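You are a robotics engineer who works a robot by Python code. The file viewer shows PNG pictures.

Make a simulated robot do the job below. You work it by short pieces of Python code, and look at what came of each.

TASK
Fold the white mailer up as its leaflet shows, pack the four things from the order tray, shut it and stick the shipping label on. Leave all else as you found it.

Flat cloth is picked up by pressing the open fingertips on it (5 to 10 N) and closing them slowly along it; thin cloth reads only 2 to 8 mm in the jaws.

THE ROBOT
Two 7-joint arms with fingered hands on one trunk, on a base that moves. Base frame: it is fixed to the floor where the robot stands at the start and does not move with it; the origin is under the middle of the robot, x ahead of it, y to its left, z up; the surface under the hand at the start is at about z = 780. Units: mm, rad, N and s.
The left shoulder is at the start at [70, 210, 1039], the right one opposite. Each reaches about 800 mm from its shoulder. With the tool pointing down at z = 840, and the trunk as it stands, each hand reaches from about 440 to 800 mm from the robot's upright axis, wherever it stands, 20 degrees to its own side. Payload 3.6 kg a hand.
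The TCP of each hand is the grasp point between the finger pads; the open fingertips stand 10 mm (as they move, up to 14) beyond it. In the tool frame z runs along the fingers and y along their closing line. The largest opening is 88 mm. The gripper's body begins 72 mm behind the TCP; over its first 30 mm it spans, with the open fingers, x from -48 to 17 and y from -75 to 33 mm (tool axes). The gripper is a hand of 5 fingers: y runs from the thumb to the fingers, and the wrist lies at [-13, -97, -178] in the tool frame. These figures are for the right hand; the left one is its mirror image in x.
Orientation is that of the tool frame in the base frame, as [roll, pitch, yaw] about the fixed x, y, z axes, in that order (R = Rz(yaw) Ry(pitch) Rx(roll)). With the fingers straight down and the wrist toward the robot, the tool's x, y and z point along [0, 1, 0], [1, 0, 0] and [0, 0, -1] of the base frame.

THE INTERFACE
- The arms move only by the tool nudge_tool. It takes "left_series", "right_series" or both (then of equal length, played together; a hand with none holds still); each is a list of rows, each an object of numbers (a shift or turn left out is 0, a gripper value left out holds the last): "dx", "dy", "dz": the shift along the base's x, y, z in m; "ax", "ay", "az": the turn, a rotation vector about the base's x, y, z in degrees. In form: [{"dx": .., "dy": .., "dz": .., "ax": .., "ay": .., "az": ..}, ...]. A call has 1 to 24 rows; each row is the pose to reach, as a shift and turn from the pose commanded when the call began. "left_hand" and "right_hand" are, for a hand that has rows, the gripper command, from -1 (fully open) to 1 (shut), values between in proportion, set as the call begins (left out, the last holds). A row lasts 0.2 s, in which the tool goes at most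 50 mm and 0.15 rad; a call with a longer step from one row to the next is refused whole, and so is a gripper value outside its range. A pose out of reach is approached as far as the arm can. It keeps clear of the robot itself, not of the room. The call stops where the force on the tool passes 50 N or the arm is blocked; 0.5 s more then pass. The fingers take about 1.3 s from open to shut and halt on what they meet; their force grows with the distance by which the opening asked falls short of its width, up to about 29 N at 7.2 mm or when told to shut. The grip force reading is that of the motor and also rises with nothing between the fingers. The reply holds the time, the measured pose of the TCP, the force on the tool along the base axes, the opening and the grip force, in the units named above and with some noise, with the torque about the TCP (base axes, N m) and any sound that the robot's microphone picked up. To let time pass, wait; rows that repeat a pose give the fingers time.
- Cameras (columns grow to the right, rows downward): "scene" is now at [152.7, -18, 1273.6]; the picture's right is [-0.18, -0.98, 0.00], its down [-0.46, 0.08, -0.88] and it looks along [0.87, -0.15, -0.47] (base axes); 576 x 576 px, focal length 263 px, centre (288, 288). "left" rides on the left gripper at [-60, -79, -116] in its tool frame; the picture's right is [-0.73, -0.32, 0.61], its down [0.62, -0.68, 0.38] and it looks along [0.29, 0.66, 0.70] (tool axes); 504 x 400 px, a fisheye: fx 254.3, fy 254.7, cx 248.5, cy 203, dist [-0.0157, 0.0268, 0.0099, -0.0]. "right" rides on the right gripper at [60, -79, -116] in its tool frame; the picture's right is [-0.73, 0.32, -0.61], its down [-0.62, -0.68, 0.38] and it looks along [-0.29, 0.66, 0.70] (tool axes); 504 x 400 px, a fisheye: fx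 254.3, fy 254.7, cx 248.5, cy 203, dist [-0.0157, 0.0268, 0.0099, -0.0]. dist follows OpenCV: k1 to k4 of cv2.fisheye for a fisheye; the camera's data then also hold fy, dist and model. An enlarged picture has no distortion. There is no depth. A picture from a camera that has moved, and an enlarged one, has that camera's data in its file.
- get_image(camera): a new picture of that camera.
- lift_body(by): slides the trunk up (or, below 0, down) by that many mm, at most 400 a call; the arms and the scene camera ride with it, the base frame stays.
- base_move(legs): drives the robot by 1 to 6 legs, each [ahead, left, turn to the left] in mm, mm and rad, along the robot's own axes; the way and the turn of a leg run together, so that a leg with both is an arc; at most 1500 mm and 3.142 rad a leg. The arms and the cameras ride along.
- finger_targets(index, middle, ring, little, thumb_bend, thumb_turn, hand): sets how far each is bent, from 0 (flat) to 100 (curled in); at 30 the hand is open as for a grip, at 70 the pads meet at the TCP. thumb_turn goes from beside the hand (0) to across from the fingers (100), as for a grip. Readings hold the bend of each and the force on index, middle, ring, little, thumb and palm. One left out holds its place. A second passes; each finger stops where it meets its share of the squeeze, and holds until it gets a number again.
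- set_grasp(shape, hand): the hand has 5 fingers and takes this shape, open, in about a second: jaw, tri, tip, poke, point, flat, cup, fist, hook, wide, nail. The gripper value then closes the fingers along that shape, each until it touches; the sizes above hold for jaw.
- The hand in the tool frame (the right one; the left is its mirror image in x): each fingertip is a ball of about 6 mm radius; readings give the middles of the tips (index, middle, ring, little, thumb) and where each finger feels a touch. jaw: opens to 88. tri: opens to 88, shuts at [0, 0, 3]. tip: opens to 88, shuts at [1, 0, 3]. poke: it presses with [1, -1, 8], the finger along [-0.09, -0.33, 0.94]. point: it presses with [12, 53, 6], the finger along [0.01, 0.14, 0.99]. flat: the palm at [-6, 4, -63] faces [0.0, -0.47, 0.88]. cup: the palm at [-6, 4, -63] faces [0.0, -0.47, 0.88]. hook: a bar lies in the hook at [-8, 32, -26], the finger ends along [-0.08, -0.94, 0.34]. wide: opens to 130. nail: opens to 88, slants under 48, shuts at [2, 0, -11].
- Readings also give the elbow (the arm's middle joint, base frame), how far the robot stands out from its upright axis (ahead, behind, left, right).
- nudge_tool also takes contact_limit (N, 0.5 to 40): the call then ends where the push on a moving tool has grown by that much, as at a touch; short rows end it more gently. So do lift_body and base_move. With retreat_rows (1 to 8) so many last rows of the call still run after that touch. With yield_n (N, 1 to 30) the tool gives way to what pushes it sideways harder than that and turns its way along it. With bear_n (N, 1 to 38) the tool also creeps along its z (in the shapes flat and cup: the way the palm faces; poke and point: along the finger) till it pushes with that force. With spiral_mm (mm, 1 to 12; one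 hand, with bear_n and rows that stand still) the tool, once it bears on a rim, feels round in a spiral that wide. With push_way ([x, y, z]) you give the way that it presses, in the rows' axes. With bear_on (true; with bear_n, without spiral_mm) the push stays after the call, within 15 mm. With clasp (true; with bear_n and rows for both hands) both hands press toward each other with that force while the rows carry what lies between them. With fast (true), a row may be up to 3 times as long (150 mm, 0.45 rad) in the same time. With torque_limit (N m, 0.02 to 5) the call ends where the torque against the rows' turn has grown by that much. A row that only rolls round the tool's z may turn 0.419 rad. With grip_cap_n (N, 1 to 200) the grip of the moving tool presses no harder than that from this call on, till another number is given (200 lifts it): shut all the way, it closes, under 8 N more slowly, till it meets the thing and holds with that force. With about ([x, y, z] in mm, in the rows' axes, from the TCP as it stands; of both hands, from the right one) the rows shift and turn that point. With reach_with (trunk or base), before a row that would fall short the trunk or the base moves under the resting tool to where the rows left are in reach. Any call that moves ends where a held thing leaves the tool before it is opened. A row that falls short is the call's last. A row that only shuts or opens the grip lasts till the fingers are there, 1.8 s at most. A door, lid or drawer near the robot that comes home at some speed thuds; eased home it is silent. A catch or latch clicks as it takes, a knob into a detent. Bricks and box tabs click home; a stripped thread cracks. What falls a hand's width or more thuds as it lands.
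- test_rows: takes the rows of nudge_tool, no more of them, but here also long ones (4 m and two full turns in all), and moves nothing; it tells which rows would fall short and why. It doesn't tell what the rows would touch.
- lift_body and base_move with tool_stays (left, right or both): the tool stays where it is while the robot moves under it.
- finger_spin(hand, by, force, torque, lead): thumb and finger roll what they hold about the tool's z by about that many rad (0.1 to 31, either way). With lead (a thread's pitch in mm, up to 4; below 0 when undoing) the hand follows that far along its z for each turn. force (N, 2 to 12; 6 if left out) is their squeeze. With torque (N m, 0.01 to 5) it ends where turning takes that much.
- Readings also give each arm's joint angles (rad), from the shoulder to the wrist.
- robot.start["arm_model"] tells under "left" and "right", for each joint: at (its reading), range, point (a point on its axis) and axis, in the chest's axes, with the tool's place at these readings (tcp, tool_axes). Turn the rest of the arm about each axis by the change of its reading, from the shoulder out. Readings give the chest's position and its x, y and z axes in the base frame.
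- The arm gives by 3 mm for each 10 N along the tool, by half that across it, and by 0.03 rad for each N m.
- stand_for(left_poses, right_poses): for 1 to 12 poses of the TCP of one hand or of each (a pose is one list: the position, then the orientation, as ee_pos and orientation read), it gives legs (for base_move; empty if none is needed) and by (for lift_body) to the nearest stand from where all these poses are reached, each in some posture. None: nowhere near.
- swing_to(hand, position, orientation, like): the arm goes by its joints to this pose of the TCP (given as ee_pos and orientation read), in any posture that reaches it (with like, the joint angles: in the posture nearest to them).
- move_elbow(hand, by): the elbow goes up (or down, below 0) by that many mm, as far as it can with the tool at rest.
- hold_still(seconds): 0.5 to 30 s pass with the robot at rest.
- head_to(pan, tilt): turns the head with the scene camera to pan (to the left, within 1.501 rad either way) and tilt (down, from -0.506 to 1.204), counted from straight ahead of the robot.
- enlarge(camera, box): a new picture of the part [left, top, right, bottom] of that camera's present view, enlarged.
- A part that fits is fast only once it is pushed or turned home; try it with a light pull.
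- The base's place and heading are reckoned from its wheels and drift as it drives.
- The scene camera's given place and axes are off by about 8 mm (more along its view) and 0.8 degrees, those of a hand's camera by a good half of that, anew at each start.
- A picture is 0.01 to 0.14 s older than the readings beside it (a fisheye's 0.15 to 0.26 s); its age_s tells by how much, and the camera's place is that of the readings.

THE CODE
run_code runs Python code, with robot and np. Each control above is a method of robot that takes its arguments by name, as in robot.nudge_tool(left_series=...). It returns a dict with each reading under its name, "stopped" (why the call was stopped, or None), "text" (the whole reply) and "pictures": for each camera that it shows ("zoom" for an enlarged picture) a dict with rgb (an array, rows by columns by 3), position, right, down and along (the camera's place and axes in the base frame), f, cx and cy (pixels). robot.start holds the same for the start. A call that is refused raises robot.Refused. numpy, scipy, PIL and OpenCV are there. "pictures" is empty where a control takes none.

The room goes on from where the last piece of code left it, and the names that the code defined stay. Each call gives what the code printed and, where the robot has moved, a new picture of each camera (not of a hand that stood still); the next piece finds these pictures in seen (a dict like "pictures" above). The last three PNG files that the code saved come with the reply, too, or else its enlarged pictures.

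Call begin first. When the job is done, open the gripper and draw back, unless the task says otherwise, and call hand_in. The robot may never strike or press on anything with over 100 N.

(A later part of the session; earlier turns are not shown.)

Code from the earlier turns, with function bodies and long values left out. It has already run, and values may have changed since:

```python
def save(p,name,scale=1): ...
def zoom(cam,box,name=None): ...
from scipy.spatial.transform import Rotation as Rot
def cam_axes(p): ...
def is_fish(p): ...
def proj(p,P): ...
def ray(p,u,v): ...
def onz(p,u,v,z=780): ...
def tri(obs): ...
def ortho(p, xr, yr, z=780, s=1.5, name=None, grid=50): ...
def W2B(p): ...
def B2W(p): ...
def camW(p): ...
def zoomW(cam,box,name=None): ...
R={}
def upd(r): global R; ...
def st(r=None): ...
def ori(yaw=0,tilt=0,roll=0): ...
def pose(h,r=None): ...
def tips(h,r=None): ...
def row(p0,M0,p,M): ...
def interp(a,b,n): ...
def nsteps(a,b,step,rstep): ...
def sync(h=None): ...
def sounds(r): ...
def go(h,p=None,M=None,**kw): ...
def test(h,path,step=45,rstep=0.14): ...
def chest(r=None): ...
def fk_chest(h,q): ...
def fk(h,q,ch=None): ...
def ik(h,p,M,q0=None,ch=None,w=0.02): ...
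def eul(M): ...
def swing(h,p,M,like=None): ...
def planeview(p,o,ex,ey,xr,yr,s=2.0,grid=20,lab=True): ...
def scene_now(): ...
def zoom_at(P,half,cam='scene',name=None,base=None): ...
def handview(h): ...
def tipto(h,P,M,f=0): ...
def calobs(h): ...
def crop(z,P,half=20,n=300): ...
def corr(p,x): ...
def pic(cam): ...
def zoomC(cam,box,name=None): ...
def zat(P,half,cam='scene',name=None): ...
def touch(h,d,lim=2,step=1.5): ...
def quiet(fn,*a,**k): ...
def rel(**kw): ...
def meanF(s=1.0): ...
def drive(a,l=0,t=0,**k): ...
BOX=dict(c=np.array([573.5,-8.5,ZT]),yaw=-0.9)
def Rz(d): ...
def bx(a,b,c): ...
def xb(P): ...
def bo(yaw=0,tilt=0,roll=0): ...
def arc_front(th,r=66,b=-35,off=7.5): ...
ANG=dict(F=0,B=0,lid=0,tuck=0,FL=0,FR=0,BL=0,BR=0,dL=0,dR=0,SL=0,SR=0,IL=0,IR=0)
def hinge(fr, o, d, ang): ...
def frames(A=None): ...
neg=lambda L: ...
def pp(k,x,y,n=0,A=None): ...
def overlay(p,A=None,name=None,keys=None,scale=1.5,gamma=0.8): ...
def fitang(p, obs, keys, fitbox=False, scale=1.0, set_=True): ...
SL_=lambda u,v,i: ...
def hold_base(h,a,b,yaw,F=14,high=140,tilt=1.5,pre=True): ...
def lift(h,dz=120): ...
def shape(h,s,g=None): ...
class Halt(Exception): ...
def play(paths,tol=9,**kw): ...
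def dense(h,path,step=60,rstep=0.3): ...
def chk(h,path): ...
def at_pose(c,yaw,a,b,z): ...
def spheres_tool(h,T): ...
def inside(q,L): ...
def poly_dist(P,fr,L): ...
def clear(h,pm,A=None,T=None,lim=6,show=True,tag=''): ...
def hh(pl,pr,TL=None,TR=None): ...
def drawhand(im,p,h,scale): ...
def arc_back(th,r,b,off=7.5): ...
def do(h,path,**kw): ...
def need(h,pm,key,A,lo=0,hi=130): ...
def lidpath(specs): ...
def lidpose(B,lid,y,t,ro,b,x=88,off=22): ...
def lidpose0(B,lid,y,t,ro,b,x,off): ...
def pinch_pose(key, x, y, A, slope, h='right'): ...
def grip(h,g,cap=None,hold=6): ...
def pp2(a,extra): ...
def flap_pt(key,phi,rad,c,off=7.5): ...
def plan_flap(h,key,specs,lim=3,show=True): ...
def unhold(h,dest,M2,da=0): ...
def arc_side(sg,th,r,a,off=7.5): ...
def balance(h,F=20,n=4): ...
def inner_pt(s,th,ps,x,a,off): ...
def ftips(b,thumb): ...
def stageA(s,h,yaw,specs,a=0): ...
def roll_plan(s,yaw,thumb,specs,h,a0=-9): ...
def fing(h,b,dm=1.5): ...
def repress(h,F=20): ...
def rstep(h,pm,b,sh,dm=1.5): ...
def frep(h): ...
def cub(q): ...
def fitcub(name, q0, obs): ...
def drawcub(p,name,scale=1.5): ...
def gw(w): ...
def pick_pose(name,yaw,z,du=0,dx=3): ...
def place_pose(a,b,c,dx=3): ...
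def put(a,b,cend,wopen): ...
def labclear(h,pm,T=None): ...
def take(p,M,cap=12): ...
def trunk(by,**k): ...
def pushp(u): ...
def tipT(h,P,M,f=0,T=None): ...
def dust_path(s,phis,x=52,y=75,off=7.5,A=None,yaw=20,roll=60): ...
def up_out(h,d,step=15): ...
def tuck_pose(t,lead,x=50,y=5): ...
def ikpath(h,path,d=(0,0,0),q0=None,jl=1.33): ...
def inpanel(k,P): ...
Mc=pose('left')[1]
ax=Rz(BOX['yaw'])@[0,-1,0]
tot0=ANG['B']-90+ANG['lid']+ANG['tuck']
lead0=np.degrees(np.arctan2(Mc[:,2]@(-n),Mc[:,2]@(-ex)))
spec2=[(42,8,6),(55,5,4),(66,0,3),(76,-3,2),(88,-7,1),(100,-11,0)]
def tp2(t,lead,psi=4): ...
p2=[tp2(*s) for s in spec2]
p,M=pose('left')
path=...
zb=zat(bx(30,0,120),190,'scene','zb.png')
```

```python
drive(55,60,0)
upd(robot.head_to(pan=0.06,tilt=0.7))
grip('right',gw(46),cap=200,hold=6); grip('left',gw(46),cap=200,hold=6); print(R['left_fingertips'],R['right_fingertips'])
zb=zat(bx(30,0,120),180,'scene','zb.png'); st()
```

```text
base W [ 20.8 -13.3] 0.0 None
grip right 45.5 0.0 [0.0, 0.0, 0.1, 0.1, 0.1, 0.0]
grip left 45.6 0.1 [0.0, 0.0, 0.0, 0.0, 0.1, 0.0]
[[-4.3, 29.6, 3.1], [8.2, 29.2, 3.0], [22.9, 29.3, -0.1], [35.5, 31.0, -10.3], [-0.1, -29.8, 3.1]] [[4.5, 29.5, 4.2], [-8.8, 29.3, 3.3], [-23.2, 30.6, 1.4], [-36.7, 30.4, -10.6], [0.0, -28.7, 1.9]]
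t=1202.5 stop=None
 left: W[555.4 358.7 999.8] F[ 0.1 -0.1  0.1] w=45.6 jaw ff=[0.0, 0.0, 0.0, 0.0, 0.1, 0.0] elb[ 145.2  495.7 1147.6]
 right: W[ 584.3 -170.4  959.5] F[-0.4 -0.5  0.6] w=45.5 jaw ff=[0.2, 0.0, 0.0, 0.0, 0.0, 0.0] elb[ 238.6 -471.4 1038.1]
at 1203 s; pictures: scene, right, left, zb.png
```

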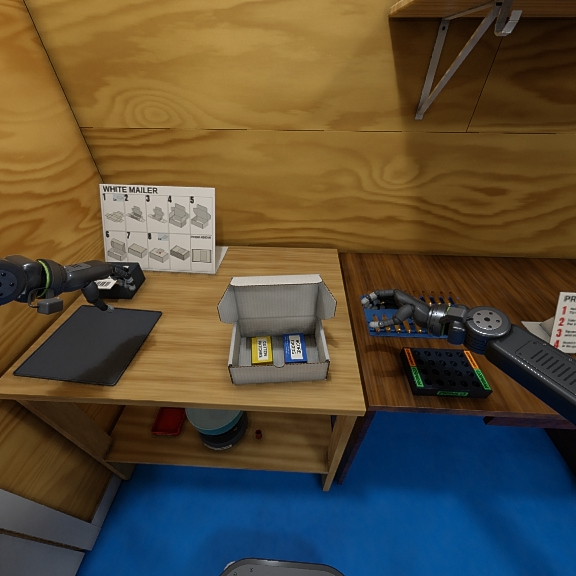

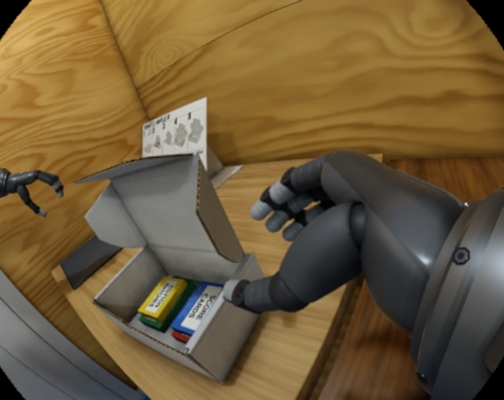

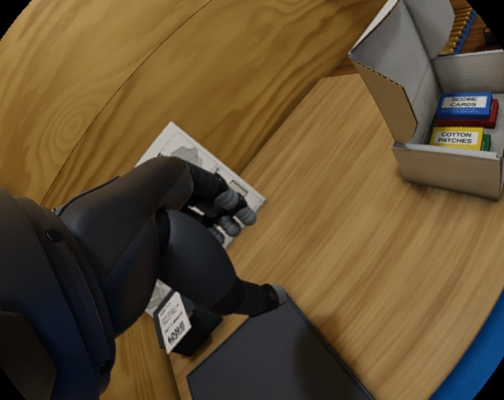

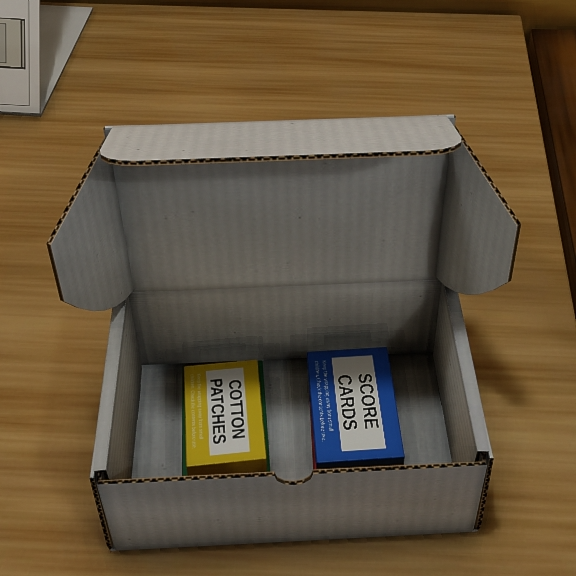

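```python
ANG.update(tuck=70,lid=-2,B=91)
fitang(zb,[('lid',141.5,103,105,128),('lid',141.5,-103,455,116),('F',78,-110.5,97,482),('F',78,110.5,489,461),('F',0,110.5,476,530),('F',0,-110.5,113,549),('dL',70,-110,49,246),('dL',70,-63,61,300),('dR',70,110,518,225),('dR',70,63,509,280),('F',67,0,294,483),('tuck',72,0,280,158),('B',78,0,285,285)],['F','B','lid','dL','dR','tuck'],fitbox=True)
overlay(zb,ANG,'ov.png',scale=1.5)
TT={h:np.array(R[h+'_fingertips']) for h in('left','right')}
def lidA(psi,**k): return {'lid':psi-(ANG['B']-90),**k}
def entry(s,psi,phi=96,rel_=0,yt=100,gam=24,rho=70,gap=0.,out=0.):
    h,sg=('left',1) if s=='L' else ('right',-1); A=lidA(psi,**{'d'+s:phi}); Z=Rz(BOX['yaw'])
    M=Z@Rot.from_euler('y',-(psi-rel_),degrees=True).as_matrix()@ori(-sg*gam,0,-sg*rho)
    O,ex,ey,n=frames(A)['lid']; T=TT[h]@M.T
    hf=((T[:3]-T[4])@(-n)).min()          # fingers' height over the thumb, along the lid's outer normal
    depth=hf-7.5-gap; xt=(depth+8.5*np.cos(np.radians(phi)))/np.sin(np.radians(phi))
    Pt=pp('d'+s,xt,-sg*yt,-8.5,A)+Z@[0,sg*out,0]
    return (Pt-T[4],M),xt,A
sp=[(-1,-3,100),(10,0,100),(20,3,102),(30,6,104),(40,9,106),(50,12,108),(60,14,109)]
for s,h in(('L','left'),('R','right')):
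    pth=[]
    for psi,rl,yt in sp:
        pm,xt,A=entry(s,psi,rel_=rl,yt=yt); pth.append(pm); A.update(dL=96,dR=96)
        O,ex,ey,n=frames(A)['lid']; P=pm[0]+TT[h]@pm[1].T
        clear(h,pm,A,lim=3,tag=(psi,round(xt),[(round((p-O)@ex),round((p-O)@ey),round(-(p-O)@n)) for p in P[:3]],'thumb c',round(xb(P[4])[2])))
    pre=entry(s,-1,rel_=-3,out=55,gap=4)[0]
    print(chk(h,[pre]+pth))
```

```text
{'F': 87.5, 'B': 91.6, 'lid': -0.4, 'dL': 65.1, 'dR': 64.1, 'tuck': 67.0} {'c': array([582.7,  31.7, 778.8]), 'yaw': np.float64(7.406758549989236)} res [-1.  -0.8 -0.  -0.8  0.5  0.2 -1.5  0.5 -2.5 -0.1  1.7  0.8 -0.5 -0.6  0.4  0.9  0.6  0.1 -0.1  0.9  0.3 -0.4  2.  -0.1  0.1 -0.4]
(-1, 45, [(107, 80, 8), (95, 84, 10), (83, 92, 14)], 'thumb c', 180) left dL/thumb:0 lid/index:0 lid/middle:2
(10, 46, [(104, 80, 8), (92, 84, 9), (79, 92, 12)], 'thumb c', 170) left dL/thumb:0 lid/index:0 lid/middle:1
(20, 46, [(103, 80, 8), (91, 84, 8), (78, 92, 11)], 'thumb c', 159) left dL/thumb:0 lid/index:0 lid/middle:1
(30, 46, [(102, 80, 8), (91, 84, 8), (77, 92, 10)], 'thumb c', 146) left dL/thumb:0 lid/index:0 lid/middle:0 lid/ring:2
(40, 45, [(102, 80, 8), (90, 84, 8), (77, 92, 9)], 'thumb c', 131) left dL/thumb:-0 lid/middle:0 lid/index:0 lid/ring:1
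(50, 44, [(101, 80, 9), (89, 85, 8), (76, 92, 8)], 'thumb c', 115) left dL/thumb:-0 lid/middle:0 lid/ring:1 lid/index:1
(60, 43, [(100, 80, 9), (88, 85, 8), (75, 92, 8)], 'thumb c', 96) left dL/thumb:-0 lid/middle:0 lid/ring:0 lid/index:1
True
(-1, 43, [(106, -79, 7), (94, -84, 10), (81, -89, 15)], 'thumb c', 180) right lid/index:-0 dR/thumb:-0 lid/middle:3
(10, 44, [(103, -79, 8), (91, -84, 10), (78, -89, 13)], 'thumb c', 170) right dR/thumb:-0 lid/index:0 lid/middle:2
(20, 44, [(103, -79, 8), (90, -84, 9), (77, -89, 12)], 'thumb c', 160) right dR/thumb:0 lid/index:0 lid/middle:1
(30, 44, [(102, -79, 7), (90, -84, 8), (76, -89, 11)], 'thumb c', 147) right lid/index:-0 dR/thumb:0 lid/middle:1
(40, 43, [(101, -79, 7), (89, -84, 8), (76, -89, 9)], 'thumb c', 132) right lid/index:-0 dR/thumb:0 lid/middle:0 lid/ring:2
(50, 43, [(101, -79, 8), (88, -84, 8), (75, -90, 9)], 'thumb c', 116) right dR/thumb:0 lid/middle:0 lid/index:1 lid/ring:1
(60, 42, [(100, -79, 8), (88, -84, 7), (74, -90, 8)], 'thumb c', 97) right lid/middle:-0 dR/thumb:0 lid/ring:1 lid/index:1
True
at 1203 s; pictures: scene, ov.png
```

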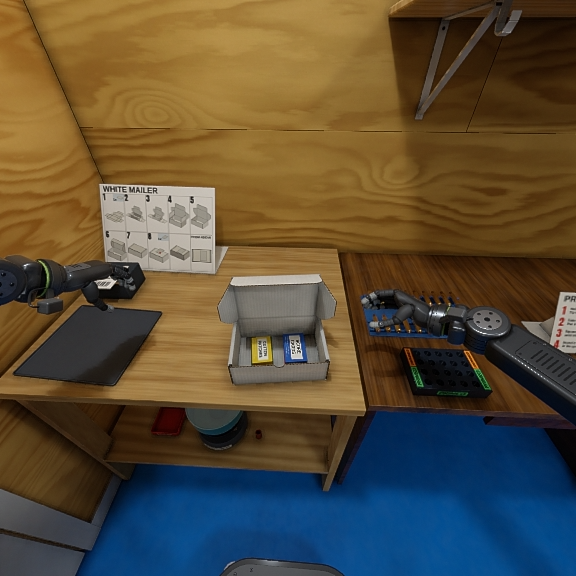

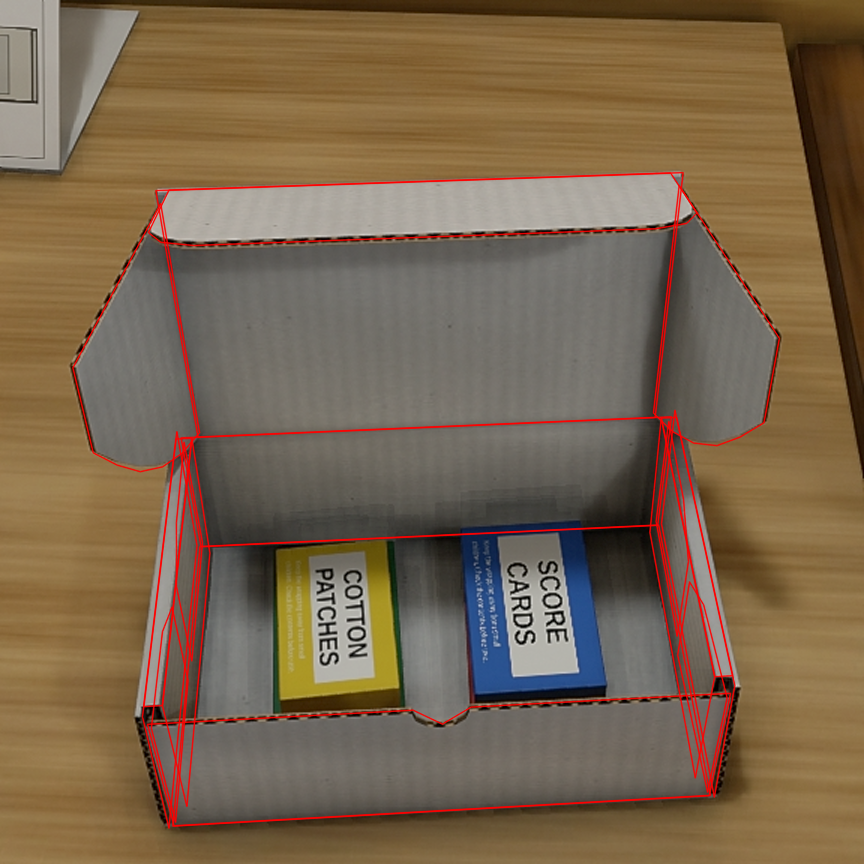

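```python
for s,h in(('L','left'),('R','right')):
    pm=entry(s,60,rel_=14,yt=109)[0]; print(h,'wrist',xb(pm[0]+pm[1]@[13 if h=='left' else -13,-97,-178]).round(0))
def both(psi,**k): return {h:entry(s,psi,**k)[0] for s,h in(('L','left'),('R','right'))}
def seq(*L): return {h:[x[h] for x in L] for h in('left','right')}
pre=both(1,rel_=-3,out=60,gap=5)
do('left',[(pre['left'][0]+[-20,60,20],pre['left'][1]),pre['left']],step=25); do('right',[pre['right']],step=20)
mid=both(1,rel_=-3,out=30,gap=5)
play(seq(mid),step=6,keep=True,contact_limit=3); st()
zb=zat(bx(30,0,150),190,'scene','zb.png'); print(xb(tips('left'))[[0,4]].round(0),xb(tips('right'))[[0,4]].round(0))
```

```text
left wrist [-75. 293. 137.]
right wrist [ -75. -292.  137.]
t=1210.3 stop=None
 left: W[621.  165.  959.8] F[ 1.  -0.6 -0.3] w=45.7 jaw ff=[0.1, 0.0, 0.1, 0.0, 0.0, 0.0] elb[ 285.2  401.2 1039.1]
 right: W[657.1 -84.9 960. ] F[-0.7  0.6 -0.2] w=45.5 jaw ff=[0.1, 0.1, 0.0, 0.1, 0.0, 0.0] elb[ 365.9 -319.  1048.4]
[[ 80. 111. 186.]
 [ 27. 137. 178.]] [[  83. -108.  186.]
 [  32. -135.  179.]]
at 1210 s; pictures: scene, right, left, zb.png
```

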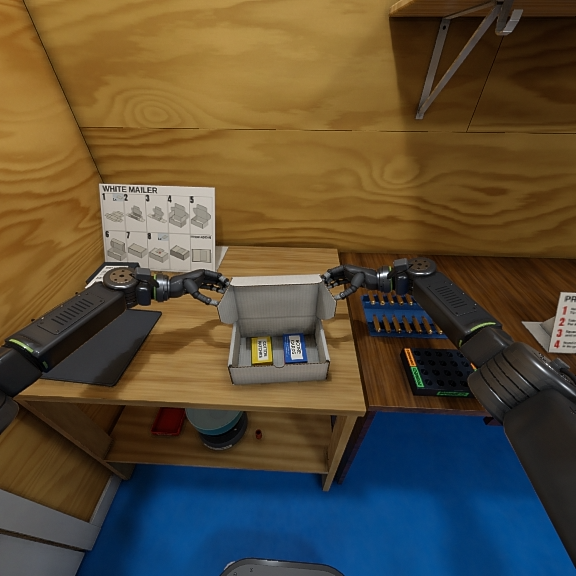

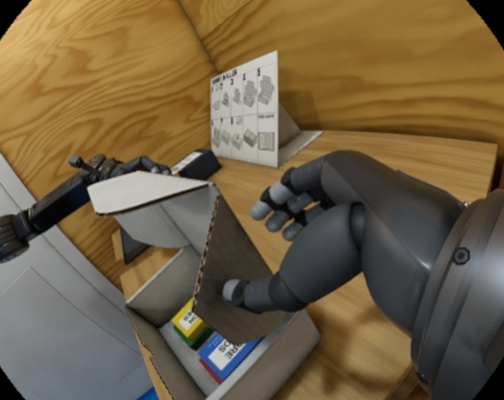

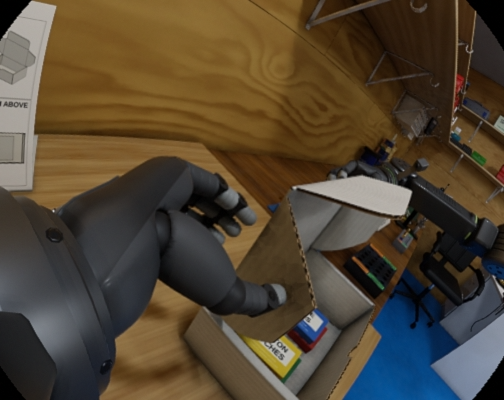

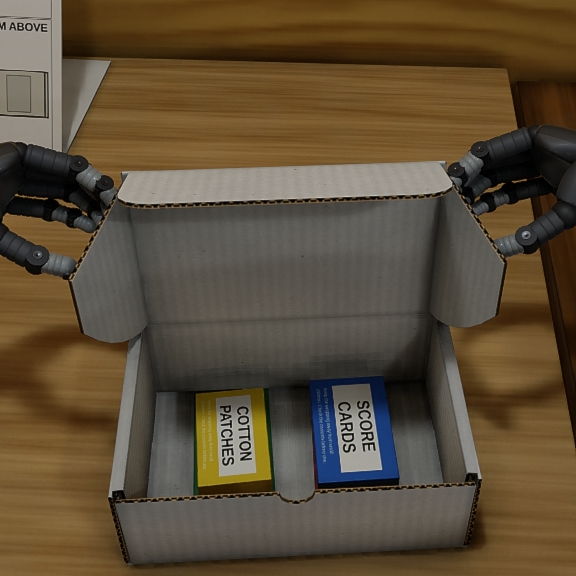

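```python
play(seq(both(1,rel_=-3,out=12,gap=5),both(1,rel_=-3,out=0,gap=3,phi=95)),step=3,keep=True,contact_limit=6); frep('left'); frep('right')
zb=zat(bx(30,0,150),160,'scene','zb.png'); overlay(zb,dict(ANG,dL=95,dR=95),'ov.png',scale=1.5)
```

```text
[-0.6  2.  -0.1] [0.0, 0.1, 0.0, 0.0, 1.4, 0.0] [49.0, 49.0, 50.0, 49.0, 49.0, 100.0] [[78.8, 80.9, 187.1], [81.0, 85.0, 175.6], [85.2, 92.2, 163.0], [25.5, 106.4, 179.5]] [None, None, None, None, [-2.1, -30.0, 8.6]]
[-0.  -1.5 -0.2] [0.0, 0.0, 0.0, 0.1, 1.5, 0.1] [49.0, 49.0, 48.0, 49.0, 50.0, 100.0] [[79.0, -80.9, 184.1], [81.8, -85.9, 172.1], [86.5, -91.5, 159.5], [26.6, -108.5, 177.7]] [None, None, None, None, [1.6, -27.5, 7.4]]
at 1213 s; pictures: scene, right, left, zb.png, ov.png
```

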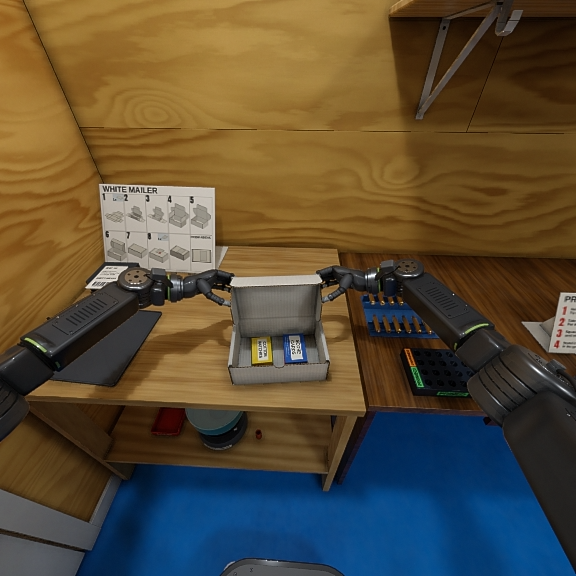

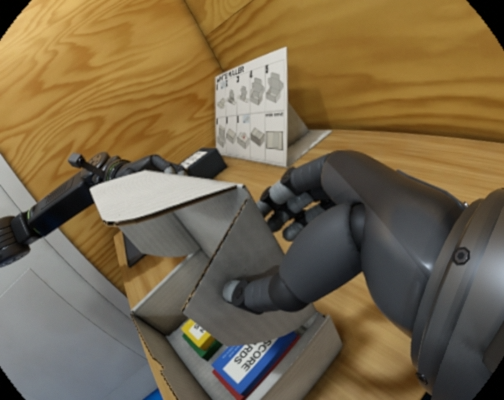

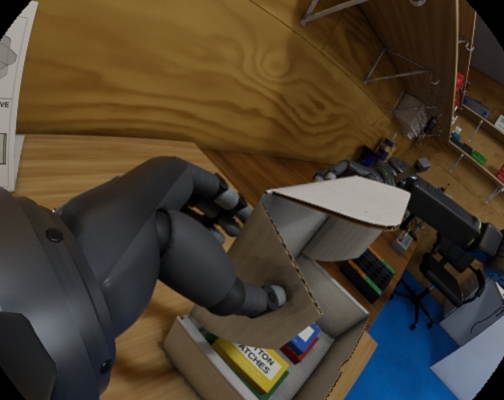

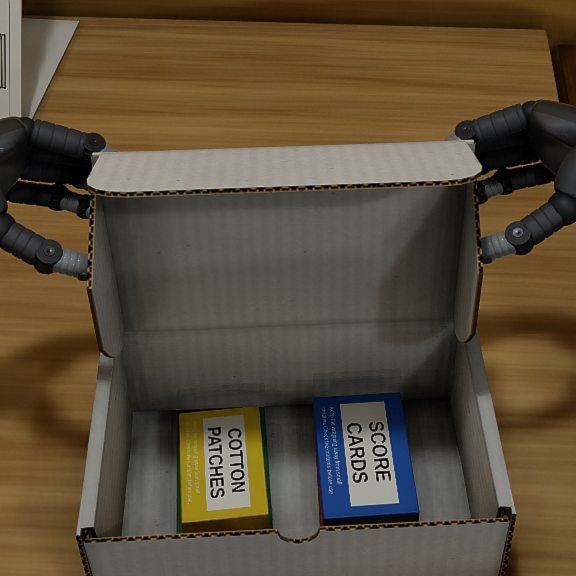

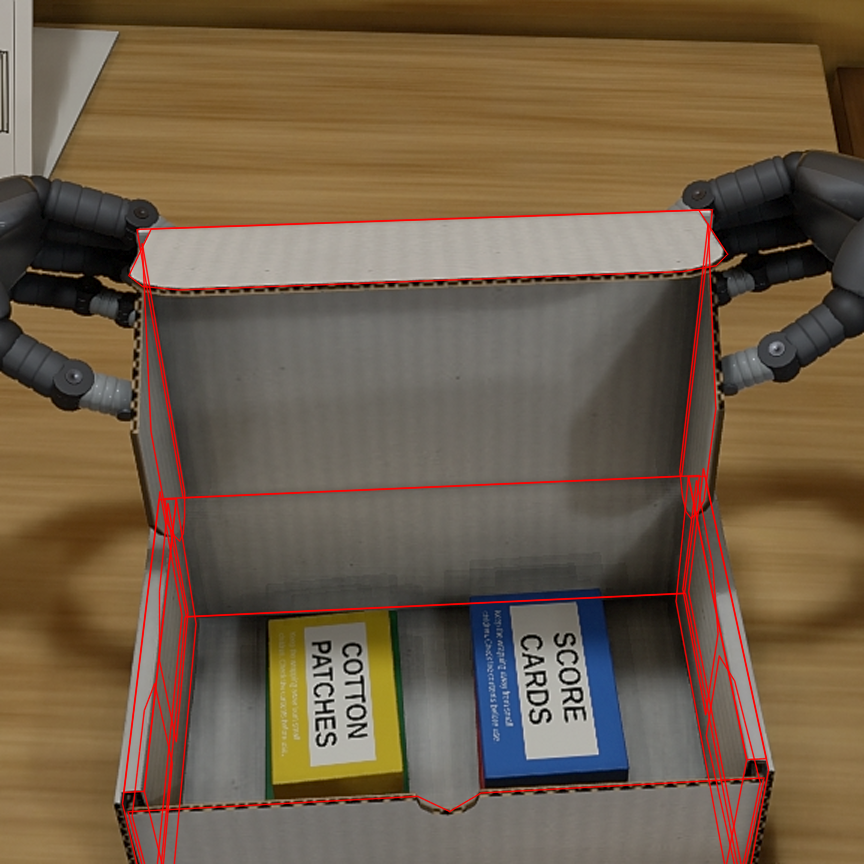

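```python
fitang(zb,[('dL',70,-110,89,289),('dL',70,-63,100,349),('dR',70,110,481,266),('dR',70,63,474,331)],['dL','dR'])
oL=-(95.5-ANG['dL'])*np.radians(1)*46; oR=-(95.5-ANG['dR'])*np.radians(1)*46; print(oL,oR)
def both2(psi,**k): return {'left':entry('L',psi,out=oL,phi=95,**k)[0],'right':entry('R',psi,out=oR,phi=95,**k)[0]}
play(seq(both2(1,rel_=-3,gap=2)),step=2,keep=True,contact_limit=6); frep('left'); frep('right')
zb=zat(bx(30,0,150),160,'scene','zb.png'); overlay(zb,dict(ANG,dL=95,dR=95),'ov.png',scale=1.5)
```

```text
{'dL': 90.2, 'dR': 92.9} {'c': array([582.7,  31.7, 778.8]), 'yaw': np.float64(7.406758549989236)} res [-0.2 -0.4  0.2  0.6  0.3  3.2 -0.3  1.4]
-4.255112716362173 -2.0874137853852135
[-0.   2.5 -0.5] [0.1, 0.1, 0.1, 0.0, 1.6, 0.1] [49.0, 49.0, 50.0, 49.0, 49.0, 100.0] [[78.5, 77.8, 187.8], [80.8, 82.0, 176.3], [85.0, 89.2, 163.7], [26.9, 104.2, 180.5]] [None, None, None, None, [-1.0, -26.5, 6.7]]
[ 1.8 -2.1 -0.3] [0.1, 0.0, 0.1, 0.1, 1.7, 0.1] [49.0, 49.0, 48.0, 49.0, 51.0, 100.0] [[78.5, -77.5, 185.9], [81.3, -82.5, 173.9], [86.1, -88.1, 161.3], [26.3, -104.1, 177.9]] [None, None, None, None, [1.3, -27.4, 6.9]]
at 1214 s; pictures: scene, left, zb.png, ov.png
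```

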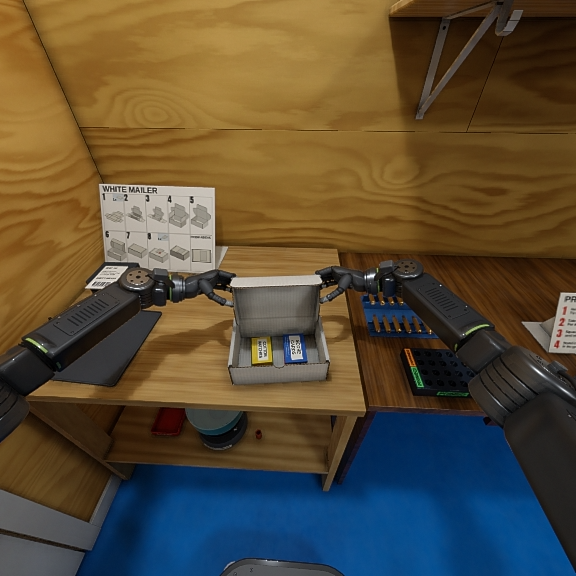

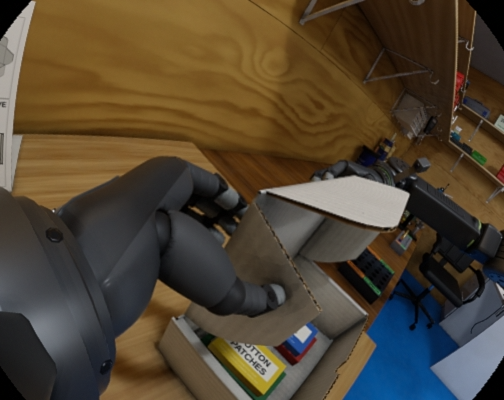

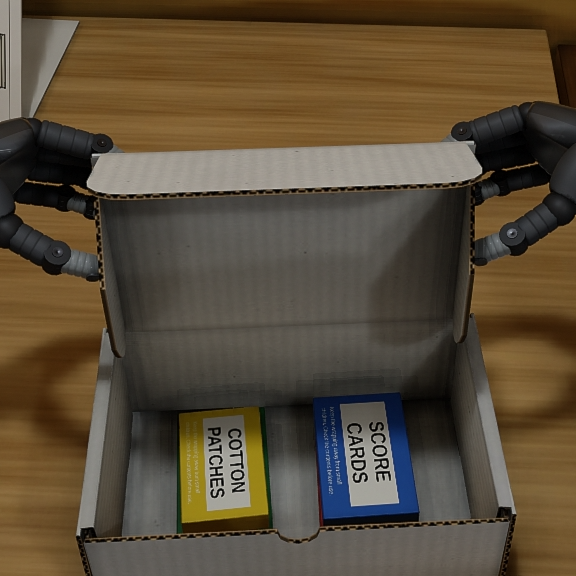

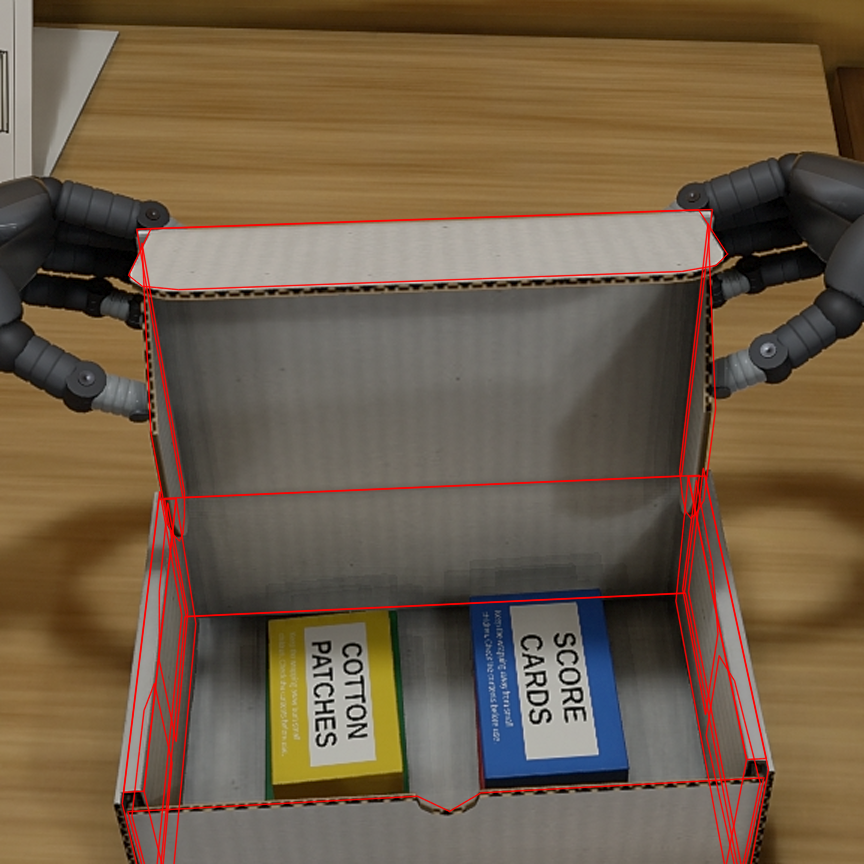

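```python
oR+=0.7
def rep2(): print(B2W(R['left_wrist_force']),R['left_finger forces'],B2W(R['right_wrist_force']),R['right_finger forces'])
for psi,rl,yt in sp[1:4]:
    play(seq(both2(psi,rel_=rl,yt=yt,gap=0)),step=3,rstep=0.05,keep=True,contact_limit=6); rep2()
    if R['stopped']: break
zb=zat(bx(10,0,130),160,'scene','zb.png'); overlay(zb,dict(ANG,**lidA(30,dL=95,dR=95)),'ov.png',scale=1.5)
```

```text
[ 0.3  2.2 -0.7] [0.4, 0.1, 0.0, 0.1, 1.0, 0.0] [-0.4 -1.   0.2] [0.0, 0.0, 0.0, 0.1, 1.0, 0.1]
[1.6 1.6 0.8] [1.0, 0.1, 0.3, 0.0, 1.3, 0.0] [ 0.2 -1.1  0.2] [0.0, 0.0, 0.0, 0.0, 1.2, 0.0]
[1.7 1.6 3. ] [1.1, 0.5, 0.9, 0.0, 1.1, 0.1] [ 0.2 -1.1  0. ] [0.3, 0.0, 0.0, 0.0, 1.1, 0.0]
at 1221 s; pictures: scene, right, left, zb.png, ov.png
```

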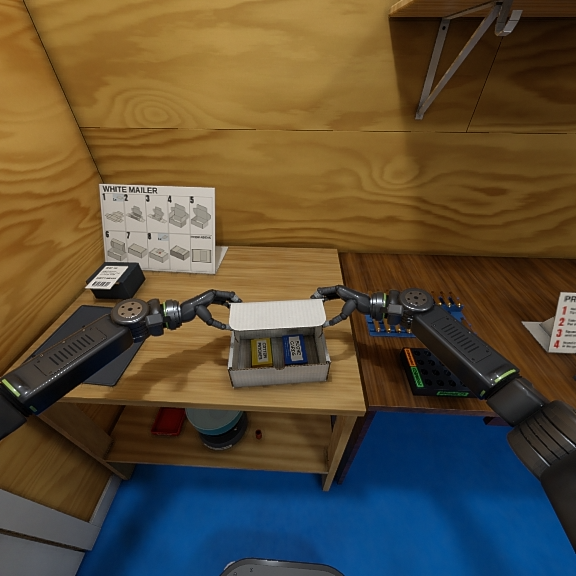

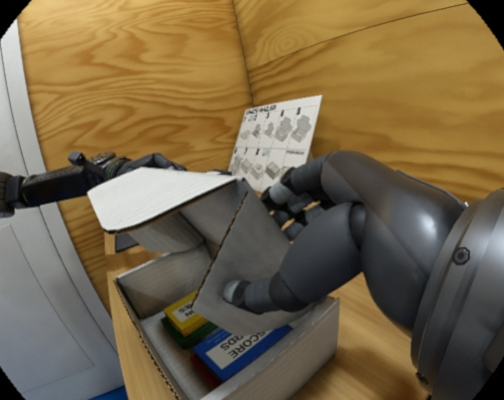

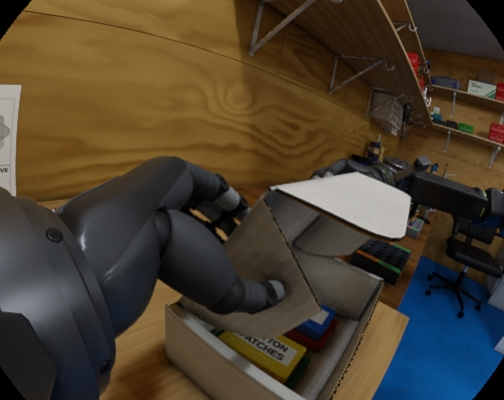

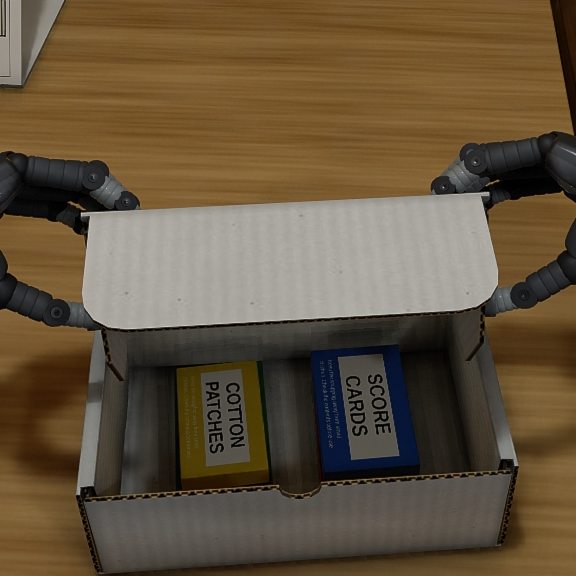

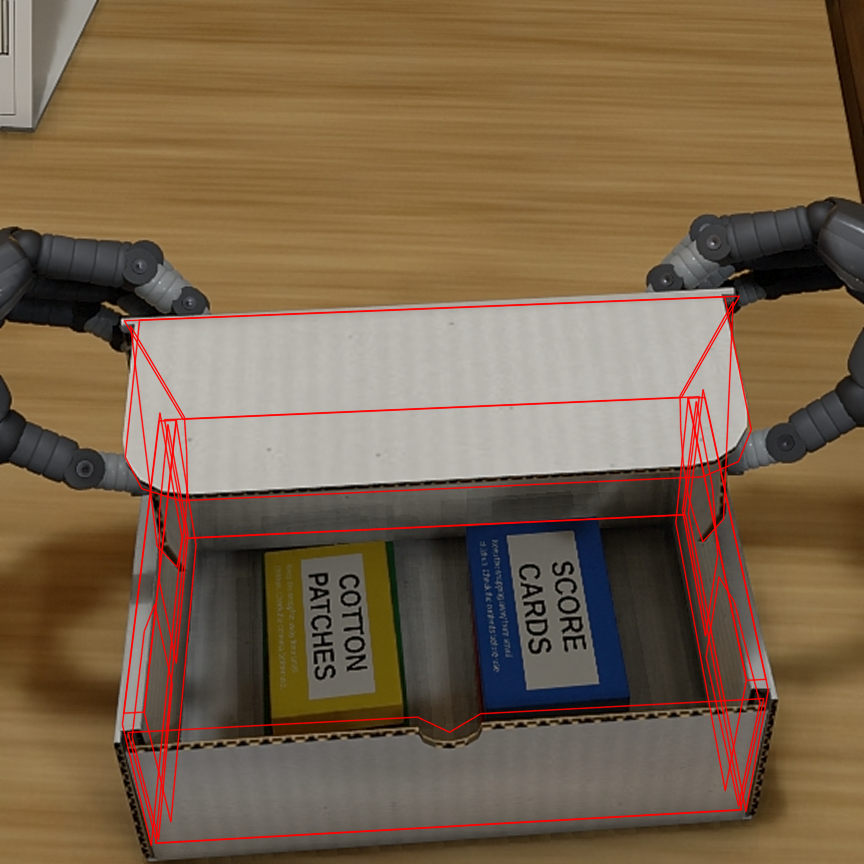

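```python
ANG.update(lidA(27,dL=94,dR=94))
fitang(zb,[('lid',141.5,103,81,213),('lid',141.5,-103,490,193),('F',78,-110.5,84,501),('F',78,110.5,513,473),('F',0,110.5,498,543),('F',0,-110.5,103,572),('F',67,0,300,497),('tuck',72,0,292,322),('dL',70,-63,122,379),('dR',70,63,469,358)],['F','lid','tuck','dL','dR'],fitbox=True)
for psi,rl,yt in [(38,9,105),(48,12,107),(58,14,109)]:
    play(seq(both2(psi,rel_=rl,yt=yt,gap=0)),step=3,rstep=0.05,keep=True,contact_limit=6); rep2()
    if R['stopped']: break
zb=zat(bx(-10,0,110),160,'scene','zb.png'); overlay(zb,dict(ANG,**lidA(58)),'ov.png',scale=1.5)
```

```text
{'F': 86.0, 'lid': 26.5, 'tuck': 68.9, 'dL': 98.0, 'dR': 94.8} {'c': array([578.5,  31.9, 778.8]), 'yaw': np.float64(8.28825088423621)} res [-0.5 -0.4  0.4 -0.7  0.2  0.2 -1.  -0.2 -2.1  0.2  0.6 -0.5  0.4  0.3  1.9 -0.   0.1  0.6 -0.   1.1]
[-0.3  1.6  0.7] [0.3, 0.1, 0.5, 0.0, 1.4, 0.0] [ 1.8 -0.9  2.1] [1.3, 0.8, 0.1, 0.0, 1.2, 0.1]
[0.9 1.5 1.7] [0.2, 0.3, 1.8, 0.0, 1.2, 0.0] [ 0.9 -1.6  2.6] [0.8, 0.9, 0.6, 0.1, 1.2, 0.1]
[1.9 2.9 1.3] [0.1, 0.2, 1.7, 0.0, 1.3, 0.0] [ 1.1 -2.   1.6] [0.5, 1.1, 1.0, 0.1, 1.5, 0.0]
at 1227 s; pictures: scene, right, left, zb.png, ov.png
```

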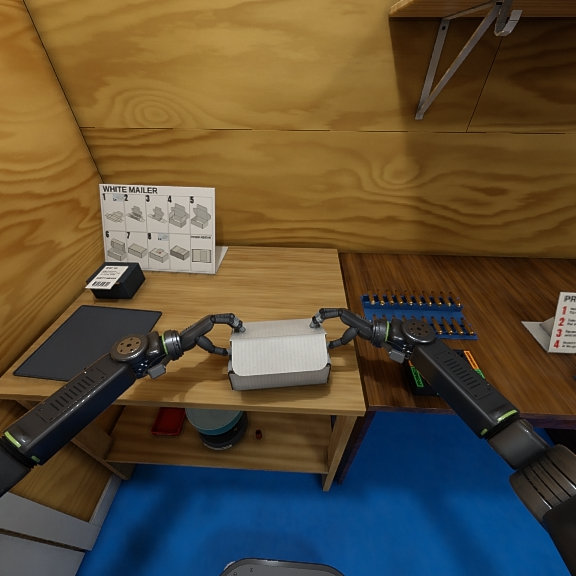

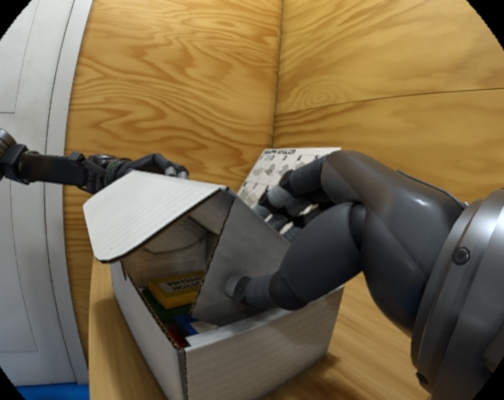

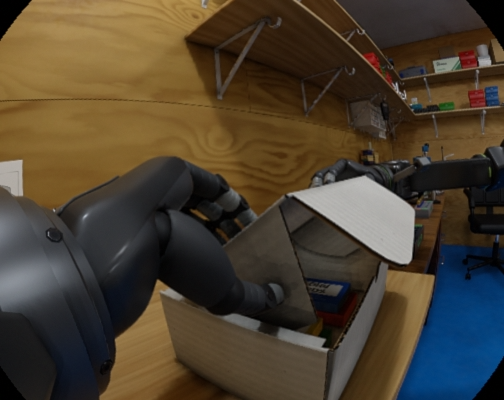

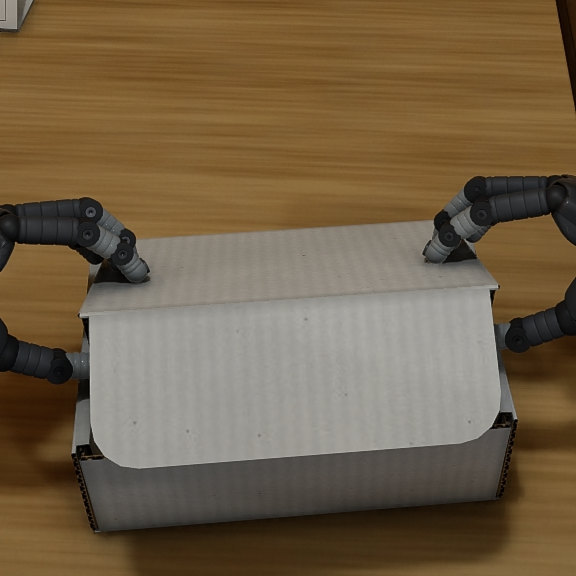

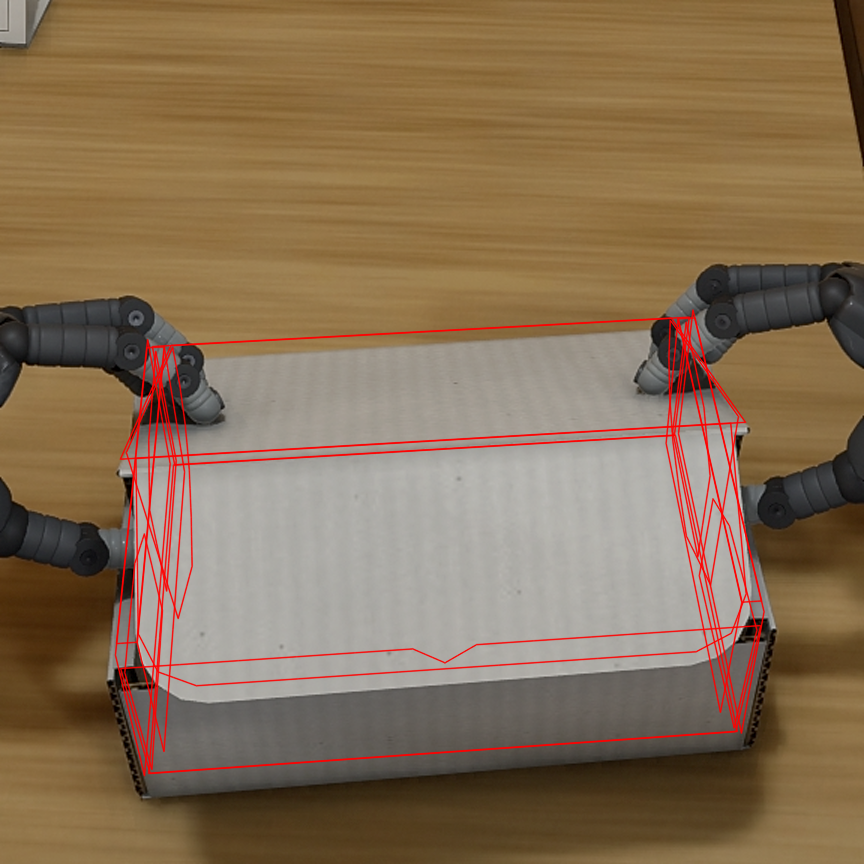

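```python
def both3(psi,ex_,**k): return {'left':entry('L',psi,out=oL+ex_,phi=95,**k)[0],'right':entry('R',psi,out=oR+ex_,phi=95,**k)[0]}
def play2(paths,**kw):
    for k in range(3):
        try: return play(paths,**kw)
        except Halt as e:
            if 'held thing' not in str(e): raise
            kw['keep']=False; paths={h:p[-1:] for h,p in paths.items()}
play2(seq(both3(58,11,rel_=14,yt=109)),step=2,keep=True); rep2()
play2(seq(both3(48,11,rel_=12,yt=107)),step=3,rstep=0.05,keep=True); rep2()
play2(seq(both3(36,11,rel_=9,yt=105)),step=3,rstep=0.05,keep=True); rep2()
play2(seq(both3(30,70,rel_=9,yt=105)),step=8,keep=True); rep2()
zb=zat(bx(-10,0,110),160,'scene','zb.png'); zl=zat(bx(0,100,110),110,'left','zl.png'); zr=zat(bx(0,-100,110),110,'right','zr.png')
```

```text
[0.2 0.9 0.2] [0.1, 0.0, 0.1, 0.0, 0.1, 0.0] [ 0.3 -0.2  1.4] [0.2, 0.4, 0.1, 0.0, 0.0, 0.1]
[1.1 0.3 0. ] [0.1, 0.1, 0.0, 0.0, 0.0, 0.0] [-0.5  0.5 -0.6] [0.0, 0.0, 0.0, 0.0, 0.0, 0.1]
[-0.3 -1.  -0.3] [0.1, 0.0, 0.0, 0.0, 0.0, 0.1] [ 0.5 -0.5  0.4] [0.0, 0.0, 0.0, 0.0, 0.0, 0.1]
[-0.2 -0.1  0. ] [0.0, 0.1, 0.0, 0.0, 0.0, 0.0] [ 0.5 -0.7 -0.6] [0.0, 0.0, 0.0, 0.0, 0.0, 0.0]
at 1235 s; pictures: scene, right, left, zb.png, zl.png, zr.png
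```

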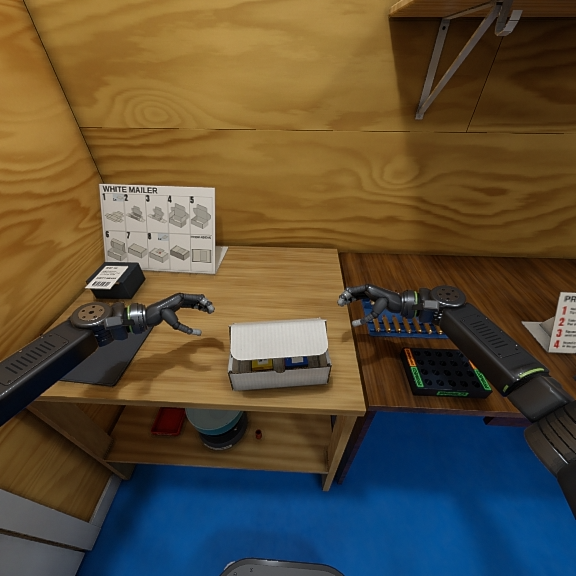

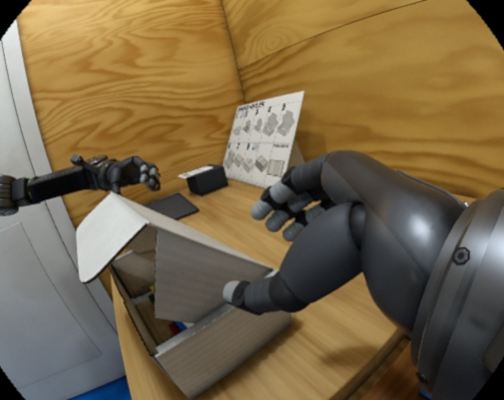

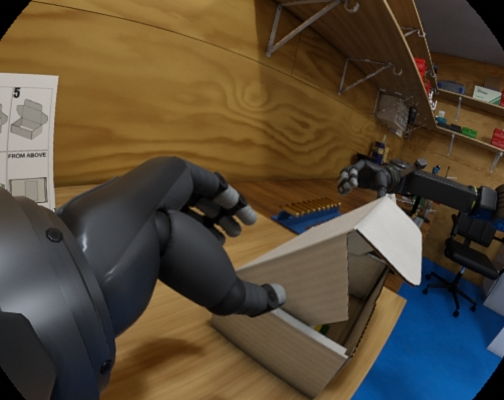

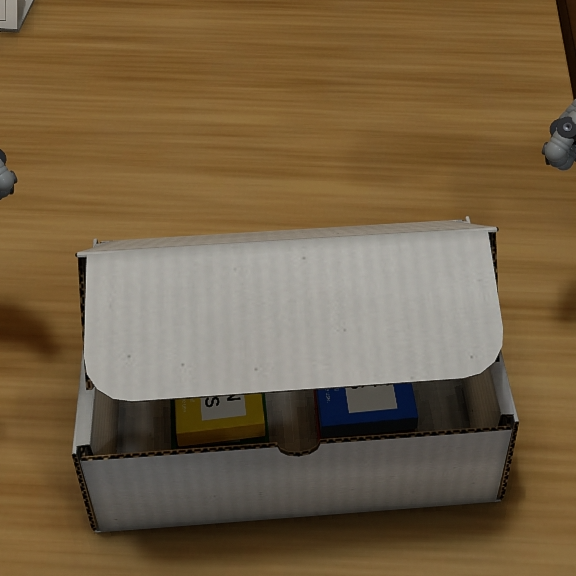

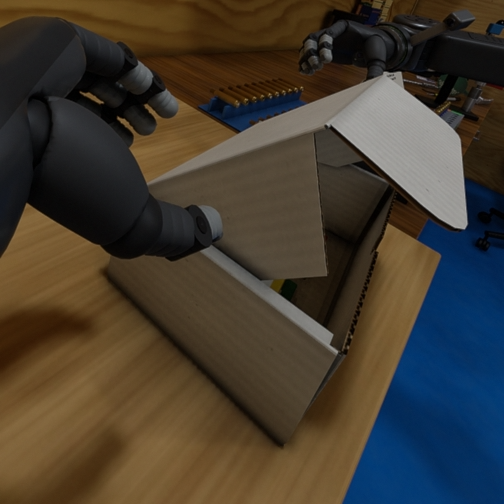

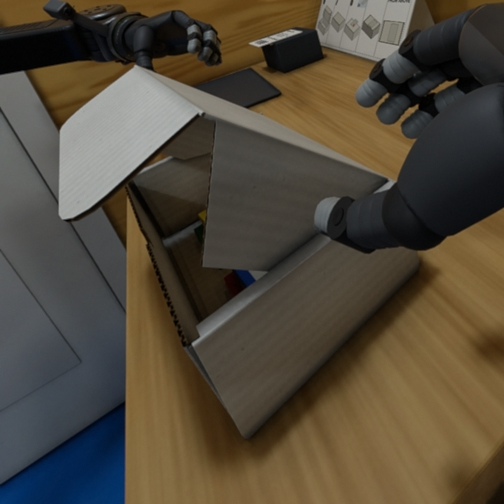

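```python
ANG.update(lidA(45,dL=91,dR=91)); ANG['B']=90; ANG['lid']=45
oS=[('lid',141.5,103,77,254),('lid',141.5,-103,497,228),('F',78,-110.5,81,459),('F',78,110.5,512,428),('F',0,110.5,498,501),('F',0,-110.5,99,531),('F',67,0,297,454),('tuck',72,0,297,391),('B',78,110.5,95,241),('B',78,-110.5,468,218)]
fitang(zb,oS,['F','B','lid','tuck'],fitbox=True)
overlay(zb,ANG,'ov.png',scale=1.5); overlay(zl,ANG,'ov2.png',scale=1.5); overlay(zr,ANG,'ov3.png',scale=1.5)
```

```text
{'F': 87.4, 'B': 90.7, 'lid': 44.3, 'tuck': 71.3} {'c': array([569.5,  30. , 778.8]), 'yaw': np.float64(8.52090112307873)} res [-0.3 -0.4  0.7  0.2 -0.3 -0.1 -0.5 -0.  -2.   0.2  0.6  0.2  1.   0.2  1.2  0.1  3.5 -0.1 -4.   1.2]
at 1235 s; pictures: ov.png, ov2.png, ov3.png
```

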